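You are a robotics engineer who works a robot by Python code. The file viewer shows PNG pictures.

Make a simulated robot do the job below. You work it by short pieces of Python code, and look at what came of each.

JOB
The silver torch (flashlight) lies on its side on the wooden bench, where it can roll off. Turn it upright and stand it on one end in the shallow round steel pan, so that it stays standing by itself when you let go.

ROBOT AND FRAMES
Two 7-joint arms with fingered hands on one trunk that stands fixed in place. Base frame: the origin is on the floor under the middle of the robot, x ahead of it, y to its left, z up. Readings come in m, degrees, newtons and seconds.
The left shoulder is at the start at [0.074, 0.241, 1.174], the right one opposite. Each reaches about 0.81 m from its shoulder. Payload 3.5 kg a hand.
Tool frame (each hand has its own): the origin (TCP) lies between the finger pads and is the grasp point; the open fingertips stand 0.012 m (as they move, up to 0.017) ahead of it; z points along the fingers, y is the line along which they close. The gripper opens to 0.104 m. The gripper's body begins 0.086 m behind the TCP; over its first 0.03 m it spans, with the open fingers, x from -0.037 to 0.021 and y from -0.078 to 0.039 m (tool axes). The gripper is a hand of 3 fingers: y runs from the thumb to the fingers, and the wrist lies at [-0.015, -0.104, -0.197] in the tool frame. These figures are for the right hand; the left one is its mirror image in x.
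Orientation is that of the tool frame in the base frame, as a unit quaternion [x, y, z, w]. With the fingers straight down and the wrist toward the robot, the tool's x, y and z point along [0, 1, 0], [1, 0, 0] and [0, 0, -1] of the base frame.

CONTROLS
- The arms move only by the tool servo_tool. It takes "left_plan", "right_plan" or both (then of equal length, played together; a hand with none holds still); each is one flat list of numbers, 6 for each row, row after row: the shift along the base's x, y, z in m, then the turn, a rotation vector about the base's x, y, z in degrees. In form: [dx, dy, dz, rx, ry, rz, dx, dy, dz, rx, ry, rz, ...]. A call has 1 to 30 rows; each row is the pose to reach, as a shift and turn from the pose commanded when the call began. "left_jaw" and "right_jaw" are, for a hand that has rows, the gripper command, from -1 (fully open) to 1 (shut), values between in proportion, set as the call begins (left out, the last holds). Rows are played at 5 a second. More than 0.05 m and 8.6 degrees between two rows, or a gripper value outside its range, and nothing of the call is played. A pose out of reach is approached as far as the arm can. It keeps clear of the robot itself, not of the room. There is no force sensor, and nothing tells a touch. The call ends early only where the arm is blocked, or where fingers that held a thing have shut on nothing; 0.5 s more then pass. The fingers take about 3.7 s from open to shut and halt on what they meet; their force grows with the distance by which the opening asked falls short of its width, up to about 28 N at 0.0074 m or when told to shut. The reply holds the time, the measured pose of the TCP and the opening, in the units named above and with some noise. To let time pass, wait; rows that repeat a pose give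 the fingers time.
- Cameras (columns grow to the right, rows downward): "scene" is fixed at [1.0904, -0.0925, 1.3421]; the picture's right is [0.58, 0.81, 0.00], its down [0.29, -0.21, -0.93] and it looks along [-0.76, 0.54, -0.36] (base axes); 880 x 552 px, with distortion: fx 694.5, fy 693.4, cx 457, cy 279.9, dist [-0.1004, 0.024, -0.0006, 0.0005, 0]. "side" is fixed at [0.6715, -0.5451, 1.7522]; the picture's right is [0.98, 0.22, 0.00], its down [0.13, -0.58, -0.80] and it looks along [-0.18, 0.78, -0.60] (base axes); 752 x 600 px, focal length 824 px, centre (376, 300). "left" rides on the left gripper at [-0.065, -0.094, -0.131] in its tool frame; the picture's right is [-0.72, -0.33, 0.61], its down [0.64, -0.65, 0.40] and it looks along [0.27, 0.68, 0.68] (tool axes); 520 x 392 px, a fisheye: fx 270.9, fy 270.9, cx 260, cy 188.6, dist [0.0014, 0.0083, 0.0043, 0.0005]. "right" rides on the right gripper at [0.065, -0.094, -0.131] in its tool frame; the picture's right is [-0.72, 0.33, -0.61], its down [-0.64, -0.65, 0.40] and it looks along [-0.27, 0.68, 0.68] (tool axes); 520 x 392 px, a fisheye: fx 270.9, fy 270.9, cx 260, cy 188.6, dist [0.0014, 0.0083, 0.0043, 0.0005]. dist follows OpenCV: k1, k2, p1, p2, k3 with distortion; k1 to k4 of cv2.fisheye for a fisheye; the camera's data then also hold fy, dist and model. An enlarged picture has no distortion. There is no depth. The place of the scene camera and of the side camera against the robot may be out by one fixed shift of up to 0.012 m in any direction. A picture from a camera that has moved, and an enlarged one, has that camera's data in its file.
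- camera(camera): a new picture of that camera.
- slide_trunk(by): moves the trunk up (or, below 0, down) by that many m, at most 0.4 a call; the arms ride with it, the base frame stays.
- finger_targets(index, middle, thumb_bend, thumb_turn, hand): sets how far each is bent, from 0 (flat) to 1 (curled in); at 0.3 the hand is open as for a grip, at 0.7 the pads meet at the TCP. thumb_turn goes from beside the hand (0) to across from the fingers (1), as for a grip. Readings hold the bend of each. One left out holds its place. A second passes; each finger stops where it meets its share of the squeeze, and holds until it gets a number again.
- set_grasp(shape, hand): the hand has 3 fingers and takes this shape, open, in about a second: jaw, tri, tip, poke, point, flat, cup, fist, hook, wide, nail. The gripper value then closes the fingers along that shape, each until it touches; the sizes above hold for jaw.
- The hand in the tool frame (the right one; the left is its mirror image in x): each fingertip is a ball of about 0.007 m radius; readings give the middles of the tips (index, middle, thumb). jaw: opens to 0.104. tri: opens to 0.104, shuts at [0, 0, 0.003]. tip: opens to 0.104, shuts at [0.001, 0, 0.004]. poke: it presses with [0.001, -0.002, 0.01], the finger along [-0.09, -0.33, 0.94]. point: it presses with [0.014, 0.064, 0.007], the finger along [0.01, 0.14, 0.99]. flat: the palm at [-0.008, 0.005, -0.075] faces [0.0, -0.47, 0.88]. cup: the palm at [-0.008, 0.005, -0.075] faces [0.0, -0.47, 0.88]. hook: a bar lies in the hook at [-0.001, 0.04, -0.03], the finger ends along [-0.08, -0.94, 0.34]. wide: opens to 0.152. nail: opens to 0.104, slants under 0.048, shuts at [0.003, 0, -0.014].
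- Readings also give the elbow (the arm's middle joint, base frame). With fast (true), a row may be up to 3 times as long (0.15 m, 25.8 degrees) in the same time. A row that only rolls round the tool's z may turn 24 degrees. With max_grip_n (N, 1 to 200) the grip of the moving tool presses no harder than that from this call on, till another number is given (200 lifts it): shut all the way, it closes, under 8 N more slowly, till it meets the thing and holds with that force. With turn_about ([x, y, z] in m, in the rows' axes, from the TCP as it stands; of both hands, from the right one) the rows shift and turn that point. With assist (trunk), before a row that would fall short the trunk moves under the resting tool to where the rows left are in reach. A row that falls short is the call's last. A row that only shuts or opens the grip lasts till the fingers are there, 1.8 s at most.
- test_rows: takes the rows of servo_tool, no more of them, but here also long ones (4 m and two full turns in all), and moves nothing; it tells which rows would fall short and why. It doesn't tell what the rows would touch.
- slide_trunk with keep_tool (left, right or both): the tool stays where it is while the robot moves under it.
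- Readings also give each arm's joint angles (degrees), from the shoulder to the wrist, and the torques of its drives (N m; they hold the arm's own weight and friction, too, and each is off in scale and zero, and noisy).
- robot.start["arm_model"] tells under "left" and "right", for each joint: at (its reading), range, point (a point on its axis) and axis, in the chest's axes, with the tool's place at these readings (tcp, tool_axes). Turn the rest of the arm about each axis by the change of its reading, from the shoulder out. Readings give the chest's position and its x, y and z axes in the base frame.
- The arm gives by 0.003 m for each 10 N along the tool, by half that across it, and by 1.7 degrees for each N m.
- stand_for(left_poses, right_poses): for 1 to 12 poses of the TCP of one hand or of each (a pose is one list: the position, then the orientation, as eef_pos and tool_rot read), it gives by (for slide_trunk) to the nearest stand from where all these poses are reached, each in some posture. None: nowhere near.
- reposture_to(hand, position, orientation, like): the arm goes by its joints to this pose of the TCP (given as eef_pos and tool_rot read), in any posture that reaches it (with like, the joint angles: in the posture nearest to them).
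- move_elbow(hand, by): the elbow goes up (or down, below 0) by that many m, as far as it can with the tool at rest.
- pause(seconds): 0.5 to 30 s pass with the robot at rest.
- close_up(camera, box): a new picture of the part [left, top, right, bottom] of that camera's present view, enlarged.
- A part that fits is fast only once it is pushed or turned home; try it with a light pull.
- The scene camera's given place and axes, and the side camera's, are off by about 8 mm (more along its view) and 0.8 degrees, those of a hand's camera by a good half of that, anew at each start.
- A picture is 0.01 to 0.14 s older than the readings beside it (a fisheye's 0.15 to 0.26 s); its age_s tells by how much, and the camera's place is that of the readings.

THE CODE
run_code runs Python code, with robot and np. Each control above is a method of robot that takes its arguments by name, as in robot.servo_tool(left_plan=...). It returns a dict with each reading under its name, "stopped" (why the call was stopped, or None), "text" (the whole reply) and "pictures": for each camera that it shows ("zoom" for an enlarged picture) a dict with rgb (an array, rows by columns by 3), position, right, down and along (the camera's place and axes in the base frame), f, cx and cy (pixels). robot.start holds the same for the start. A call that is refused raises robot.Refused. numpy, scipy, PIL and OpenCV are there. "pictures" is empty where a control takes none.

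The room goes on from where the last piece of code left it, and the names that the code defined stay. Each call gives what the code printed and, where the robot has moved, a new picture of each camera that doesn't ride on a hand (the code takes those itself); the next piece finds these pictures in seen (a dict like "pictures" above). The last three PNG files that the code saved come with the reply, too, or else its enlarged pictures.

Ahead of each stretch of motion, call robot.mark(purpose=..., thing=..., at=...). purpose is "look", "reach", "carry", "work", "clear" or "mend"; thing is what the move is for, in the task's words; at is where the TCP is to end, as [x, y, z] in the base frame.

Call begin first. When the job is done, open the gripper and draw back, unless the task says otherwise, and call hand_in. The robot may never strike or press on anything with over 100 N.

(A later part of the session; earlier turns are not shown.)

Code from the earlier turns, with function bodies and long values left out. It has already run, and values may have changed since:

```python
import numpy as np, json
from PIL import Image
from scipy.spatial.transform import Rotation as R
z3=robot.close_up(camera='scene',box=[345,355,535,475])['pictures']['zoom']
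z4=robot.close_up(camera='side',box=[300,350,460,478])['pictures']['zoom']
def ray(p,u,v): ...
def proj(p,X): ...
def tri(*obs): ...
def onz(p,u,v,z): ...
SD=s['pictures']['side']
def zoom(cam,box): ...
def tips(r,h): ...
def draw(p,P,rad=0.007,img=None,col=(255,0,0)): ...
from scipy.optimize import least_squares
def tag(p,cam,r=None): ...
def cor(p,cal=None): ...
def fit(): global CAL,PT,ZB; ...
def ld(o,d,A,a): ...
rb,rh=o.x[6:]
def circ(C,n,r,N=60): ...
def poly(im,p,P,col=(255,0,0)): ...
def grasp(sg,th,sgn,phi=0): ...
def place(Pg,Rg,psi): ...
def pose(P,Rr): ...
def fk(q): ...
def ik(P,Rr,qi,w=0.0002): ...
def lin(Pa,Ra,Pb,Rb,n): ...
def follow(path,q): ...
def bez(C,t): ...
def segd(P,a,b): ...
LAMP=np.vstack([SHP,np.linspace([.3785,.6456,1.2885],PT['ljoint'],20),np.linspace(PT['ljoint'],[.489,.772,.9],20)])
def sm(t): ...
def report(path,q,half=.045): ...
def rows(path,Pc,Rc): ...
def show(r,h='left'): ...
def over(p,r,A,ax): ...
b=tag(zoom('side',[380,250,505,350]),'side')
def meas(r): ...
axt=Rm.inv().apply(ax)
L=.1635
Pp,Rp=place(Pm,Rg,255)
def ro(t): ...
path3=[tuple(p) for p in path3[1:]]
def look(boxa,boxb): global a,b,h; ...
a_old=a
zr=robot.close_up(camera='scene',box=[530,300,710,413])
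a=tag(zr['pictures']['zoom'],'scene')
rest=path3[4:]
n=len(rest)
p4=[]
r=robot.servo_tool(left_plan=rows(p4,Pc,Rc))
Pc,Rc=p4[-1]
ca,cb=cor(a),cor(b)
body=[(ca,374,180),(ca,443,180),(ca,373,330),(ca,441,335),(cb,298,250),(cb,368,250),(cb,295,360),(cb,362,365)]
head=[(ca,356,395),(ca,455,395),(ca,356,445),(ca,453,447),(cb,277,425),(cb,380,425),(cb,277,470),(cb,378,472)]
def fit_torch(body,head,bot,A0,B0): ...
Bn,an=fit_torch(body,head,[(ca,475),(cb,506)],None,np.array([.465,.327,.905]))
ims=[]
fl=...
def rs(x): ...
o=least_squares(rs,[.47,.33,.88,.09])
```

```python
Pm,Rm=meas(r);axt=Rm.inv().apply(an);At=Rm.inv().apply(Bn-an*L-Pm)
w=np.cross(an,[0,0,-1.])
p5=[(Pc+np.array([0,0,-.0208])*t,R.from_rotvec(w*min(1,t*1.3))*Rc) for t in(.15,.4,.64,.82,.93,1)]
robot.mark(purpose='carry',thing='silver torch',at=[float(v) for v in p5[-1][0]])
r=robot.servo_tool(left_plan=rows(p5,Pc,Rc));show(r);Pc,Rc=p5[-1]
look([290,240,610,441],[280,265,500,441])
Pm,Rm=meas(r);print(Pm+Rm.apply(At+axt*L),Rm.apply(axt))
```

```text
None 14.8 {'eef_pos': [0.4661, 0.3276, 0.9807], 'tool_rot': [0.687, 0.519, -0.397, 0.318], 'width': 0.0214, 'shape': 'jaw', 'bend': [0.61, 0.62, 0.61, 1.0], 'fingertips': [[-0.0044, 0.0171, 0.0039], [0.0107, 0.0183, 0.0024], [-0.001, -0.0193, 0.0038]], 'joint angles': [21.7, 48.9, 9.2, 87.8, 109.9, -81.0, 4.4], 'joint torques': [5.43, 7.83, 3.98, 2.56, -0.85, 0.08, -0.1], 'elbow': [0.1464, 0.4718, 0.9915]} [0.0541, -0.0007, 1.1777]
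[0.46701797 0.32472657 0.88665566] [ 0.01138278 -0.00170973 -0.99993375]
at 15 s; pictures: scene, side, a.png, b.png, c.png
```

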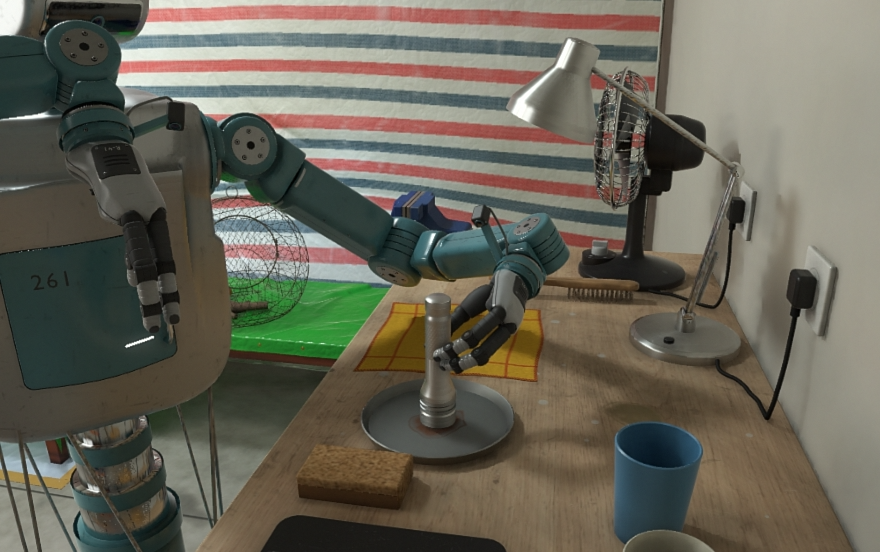

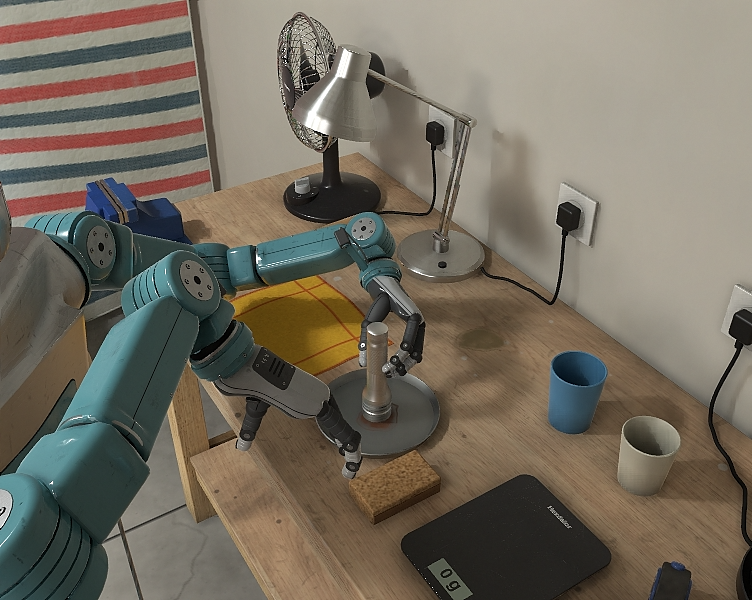

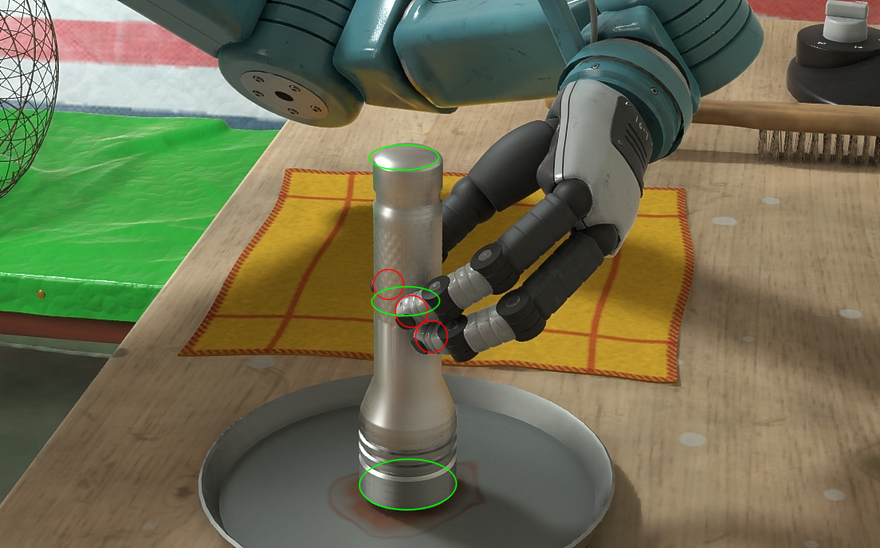

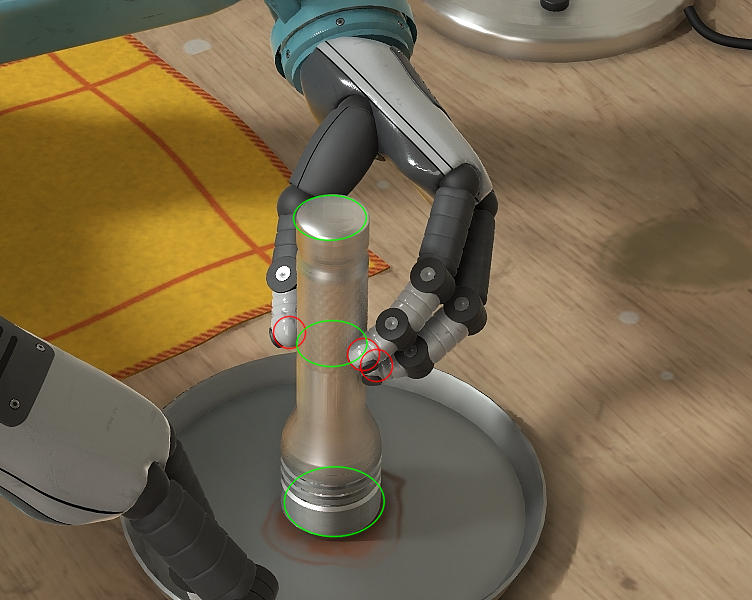

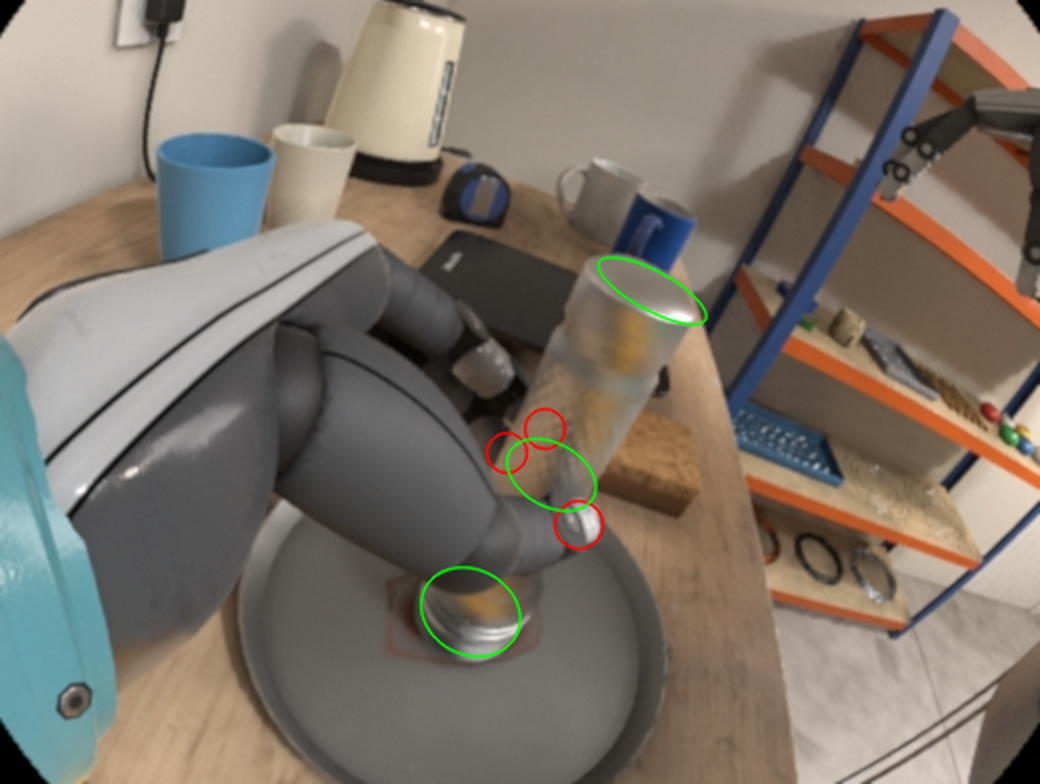

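```python
Pm,Rm=meas(r);Ast=Pm+Rm.apply(At);Ast[:2]=[.4663,.325]
Pend=Pc+np.array([.028,.10,.045])
robot.mark(purpose='clear',thing='silver torch',at=[float(v) for v in Pend])
p6=[(Pc+[0,0,z],Rc) for z in(.0015,.0022,.0026,.003)]
r=robot.servo_tool(left_plan=rows(p6,Pc,Rc),left_jaw=-0.15);show(r);Pc,Rc=p6[-1]
a=tag(zoom('scene',[290,240,610,441]),'scene');b=tag(zoom('side',[280,265,500,441]),'side')
dn=np.array([0,0,-1.])
Image.fromarray(over(a,r,Ast,dn)).save('a.png');Image.fromarray(over(b,r,Ast,dn)).save('b.png')
```

```text
None 16.1 {'eef_pos': [0.466, 0.3275, 0.9808], 'tool_rot': [0.686, 0.521, -0.398, 0.314], 'width': 0.0564, 'shape': 'jaw', 'bend': [0.47, 0.47, 0.5, 1.0], 'fingertips': [[-0.0052, 0.0368, 0.0037], [0.0112, 0.0368, 0.0039], [-0.0001, -0.0369, 0.003]], 'joint angles': [21.7, 49.1, 9.1, 88.1, 109.7, -81.1, 5.0], 'joint torques': [8.68, 8.93, 5.83, 3.14, 0.99, 0.41, -0.02], 'elbow': [0.1443, 0.4737, 0.9927]} [0.0546, -0.0003, 1.1776]
at 16 s; pictures: scene, side, a.png, b.png
```

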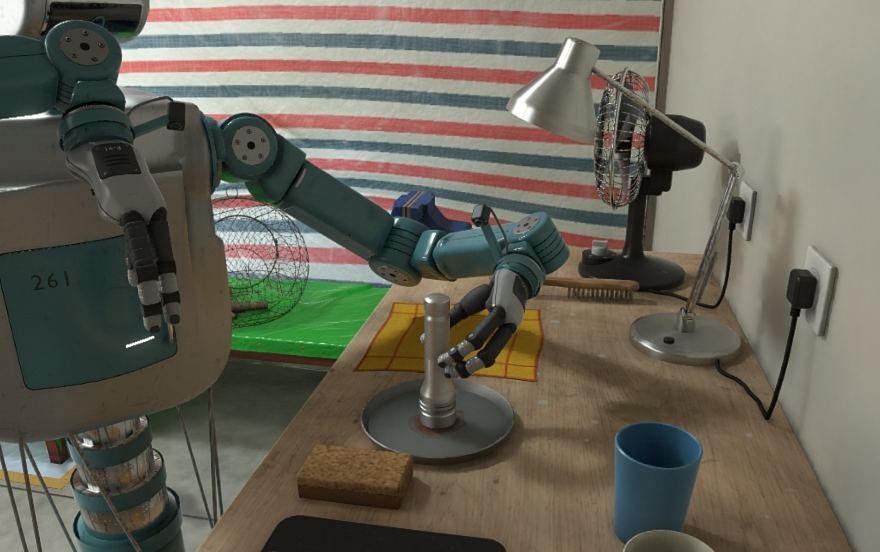

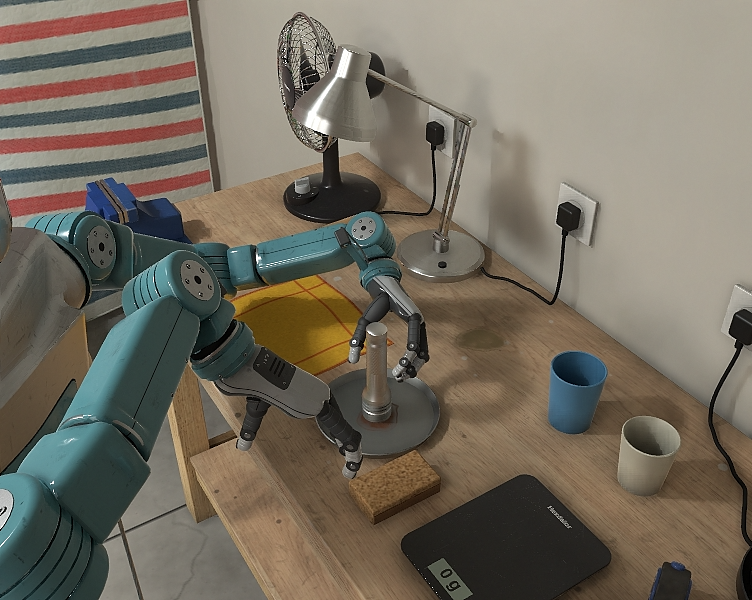

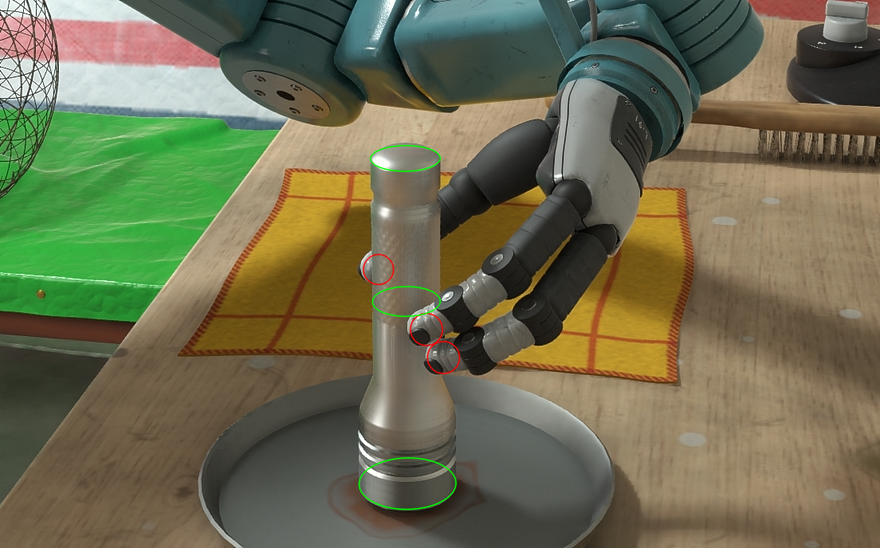

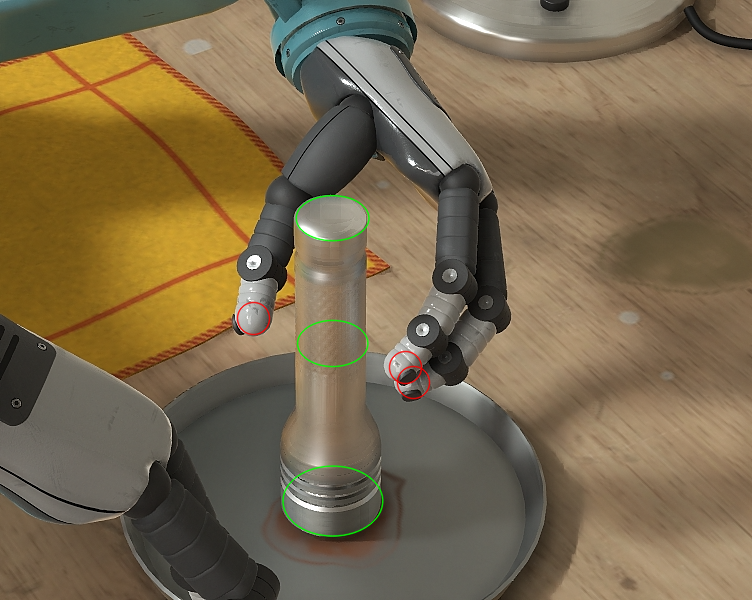

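```python
Pend=Pc+np.array([.030,.115,.030])
p7=[(Pc+(Pend-Pc)*sm(t),Rc) for t in np.linspace(0,1,10)[1:]]
cl=[(segd(LAMP,*fk(q)[2][[3,5]])-.05,np.linalg.norm(LAMP-(P+Rr.apply([-.07,-.1,-.14])),axis=1).min()-.025) for (P,Rr),(q,e) in zip(p7,follow(p7,np.array(r['left_joint angles'])))];print(np.round(cl,3).T)
tt=robot.test_rows(left_plan=rows(p7,Pc,Rc))['text'];print(tt)
assert np.min(cl)>.04 and 'every row is in reach' in tt
robot.mark(purpose='clear',thing='silver torch',at=[float(v) for v in Pend])
r=robot.servo_tool(left_plan=rows(p7,Pc,Rc),left_jaw=-1);show(r);Pc,Rc=p7[-1]
a=tag(zoom('scene',[290,260,610,461]),'scene');h=robot.camera(camera='left')['pictures']['left']
Image.fromarray(a['rgb']).save('a.png');Image.fromarray(h['rgb']).resize((1040,784),Image.LANCZOS).save('b.png')
now=robot.camera(camera='side')['pictures']['side']['rgb']
Image.fromarray(np.dstack([SD['rgb'][...,1],now[...,1],now[...,1]])).save('c.png')
```

```text
[[0.1   0.094 0.086 0.077 0.07  0.064 0.059 0.056 0.055]
 [0.131 0.123 0.11  0.096 0.081 0.069 0.059 0.053 0.051]]
every row is in reach
left fingertips at the last pose, as now bent (base frame): [[0.53, 0.427, 1.014], [0.532, 0.435, 0.999], [0.459, 0.45, 1.008]]
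None 18.3 {'eef_pos': [0.4943, 0.442, 1.0093], 'tool_rot': [0.686, 0.521, -0.398, 0.315], 'width': 0.1027, 'shape': 'jaw', 'bend': [0.31, 0.3, 0.3, 0.97], 'fingertips': [[-0.0061, 0.0564, 0.0033], [0.0102, 0.0583, 0.004], [0.001, -0.0602, 0.0025]], 'joint angles': [49.4, 53.3, -0.4, 49.8, 108.0, -99.5, -10.4], 'joint torques': [11.23, 8.66, 3.85, 3.46, 0.95, 0.05, 0.0], 'elbow': [0.2126, 0.4821, 1.0551]} [0.0546, -0.0003, 1.1776]
at 18 s; pictures: scene, side, a.png, b.png, c.png
```

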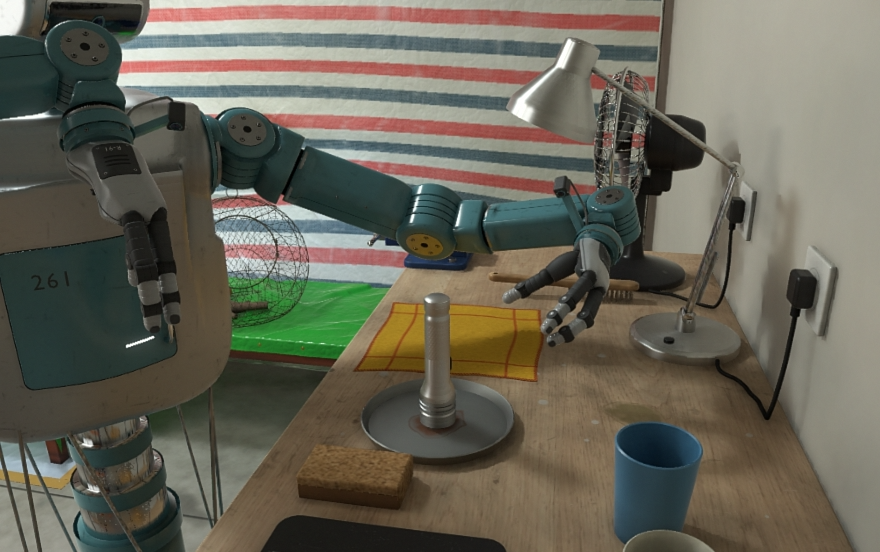

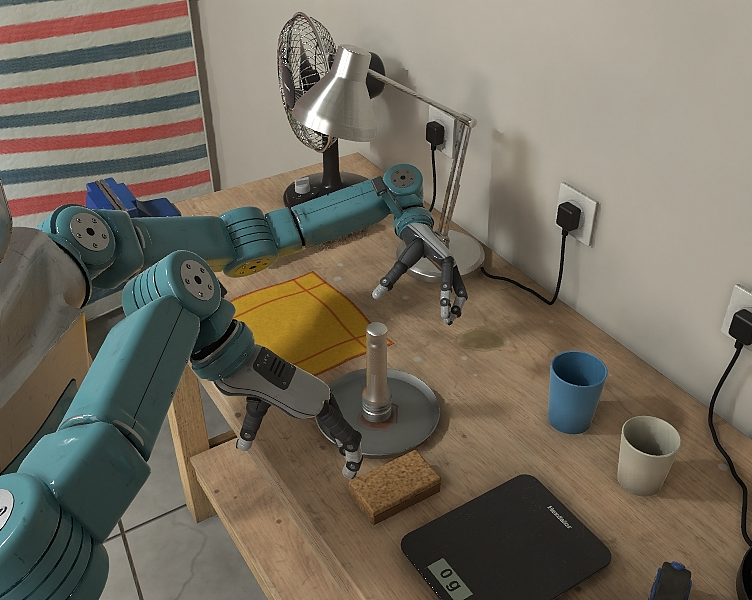

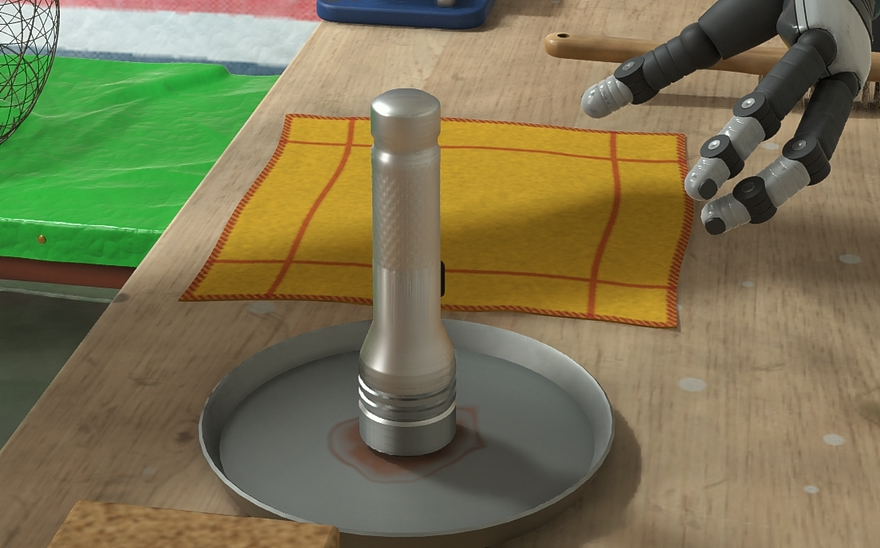

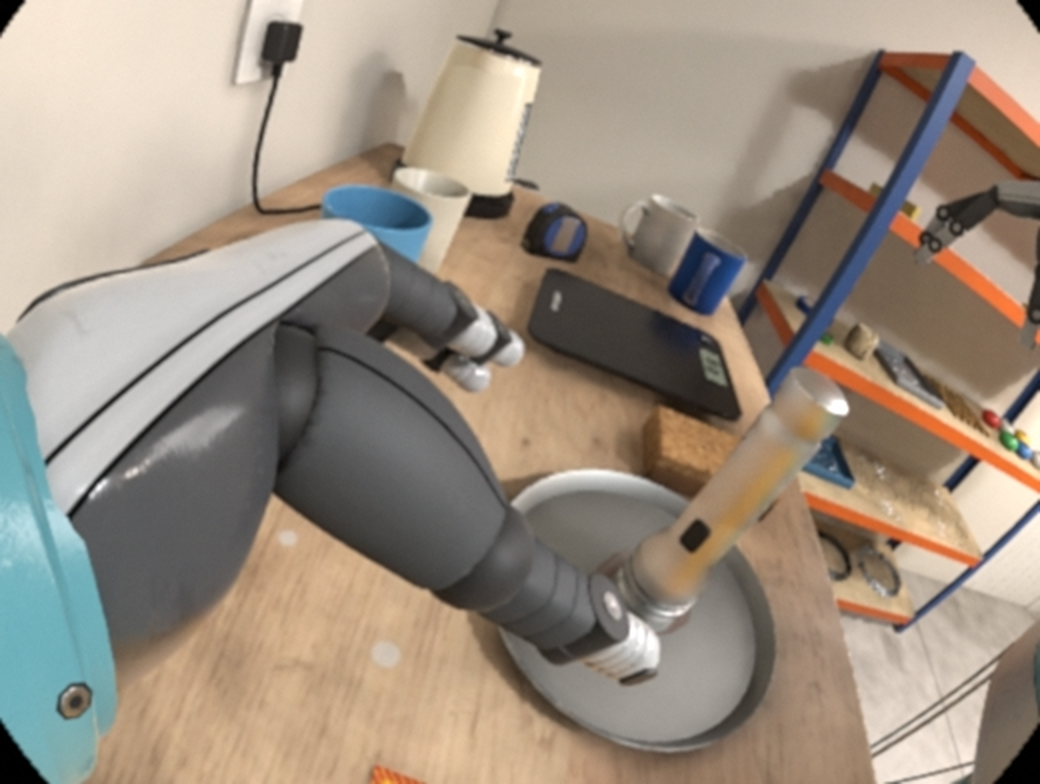

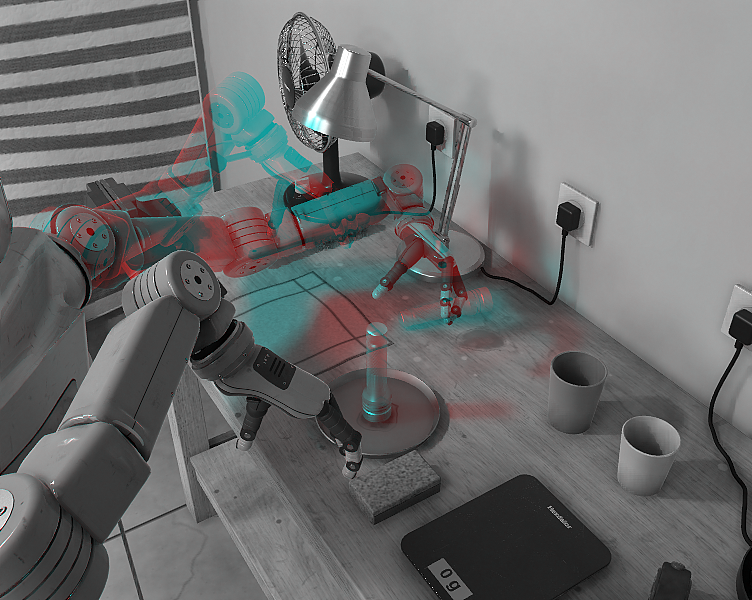

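Request:
hand_in()

```text
Handed in.
```

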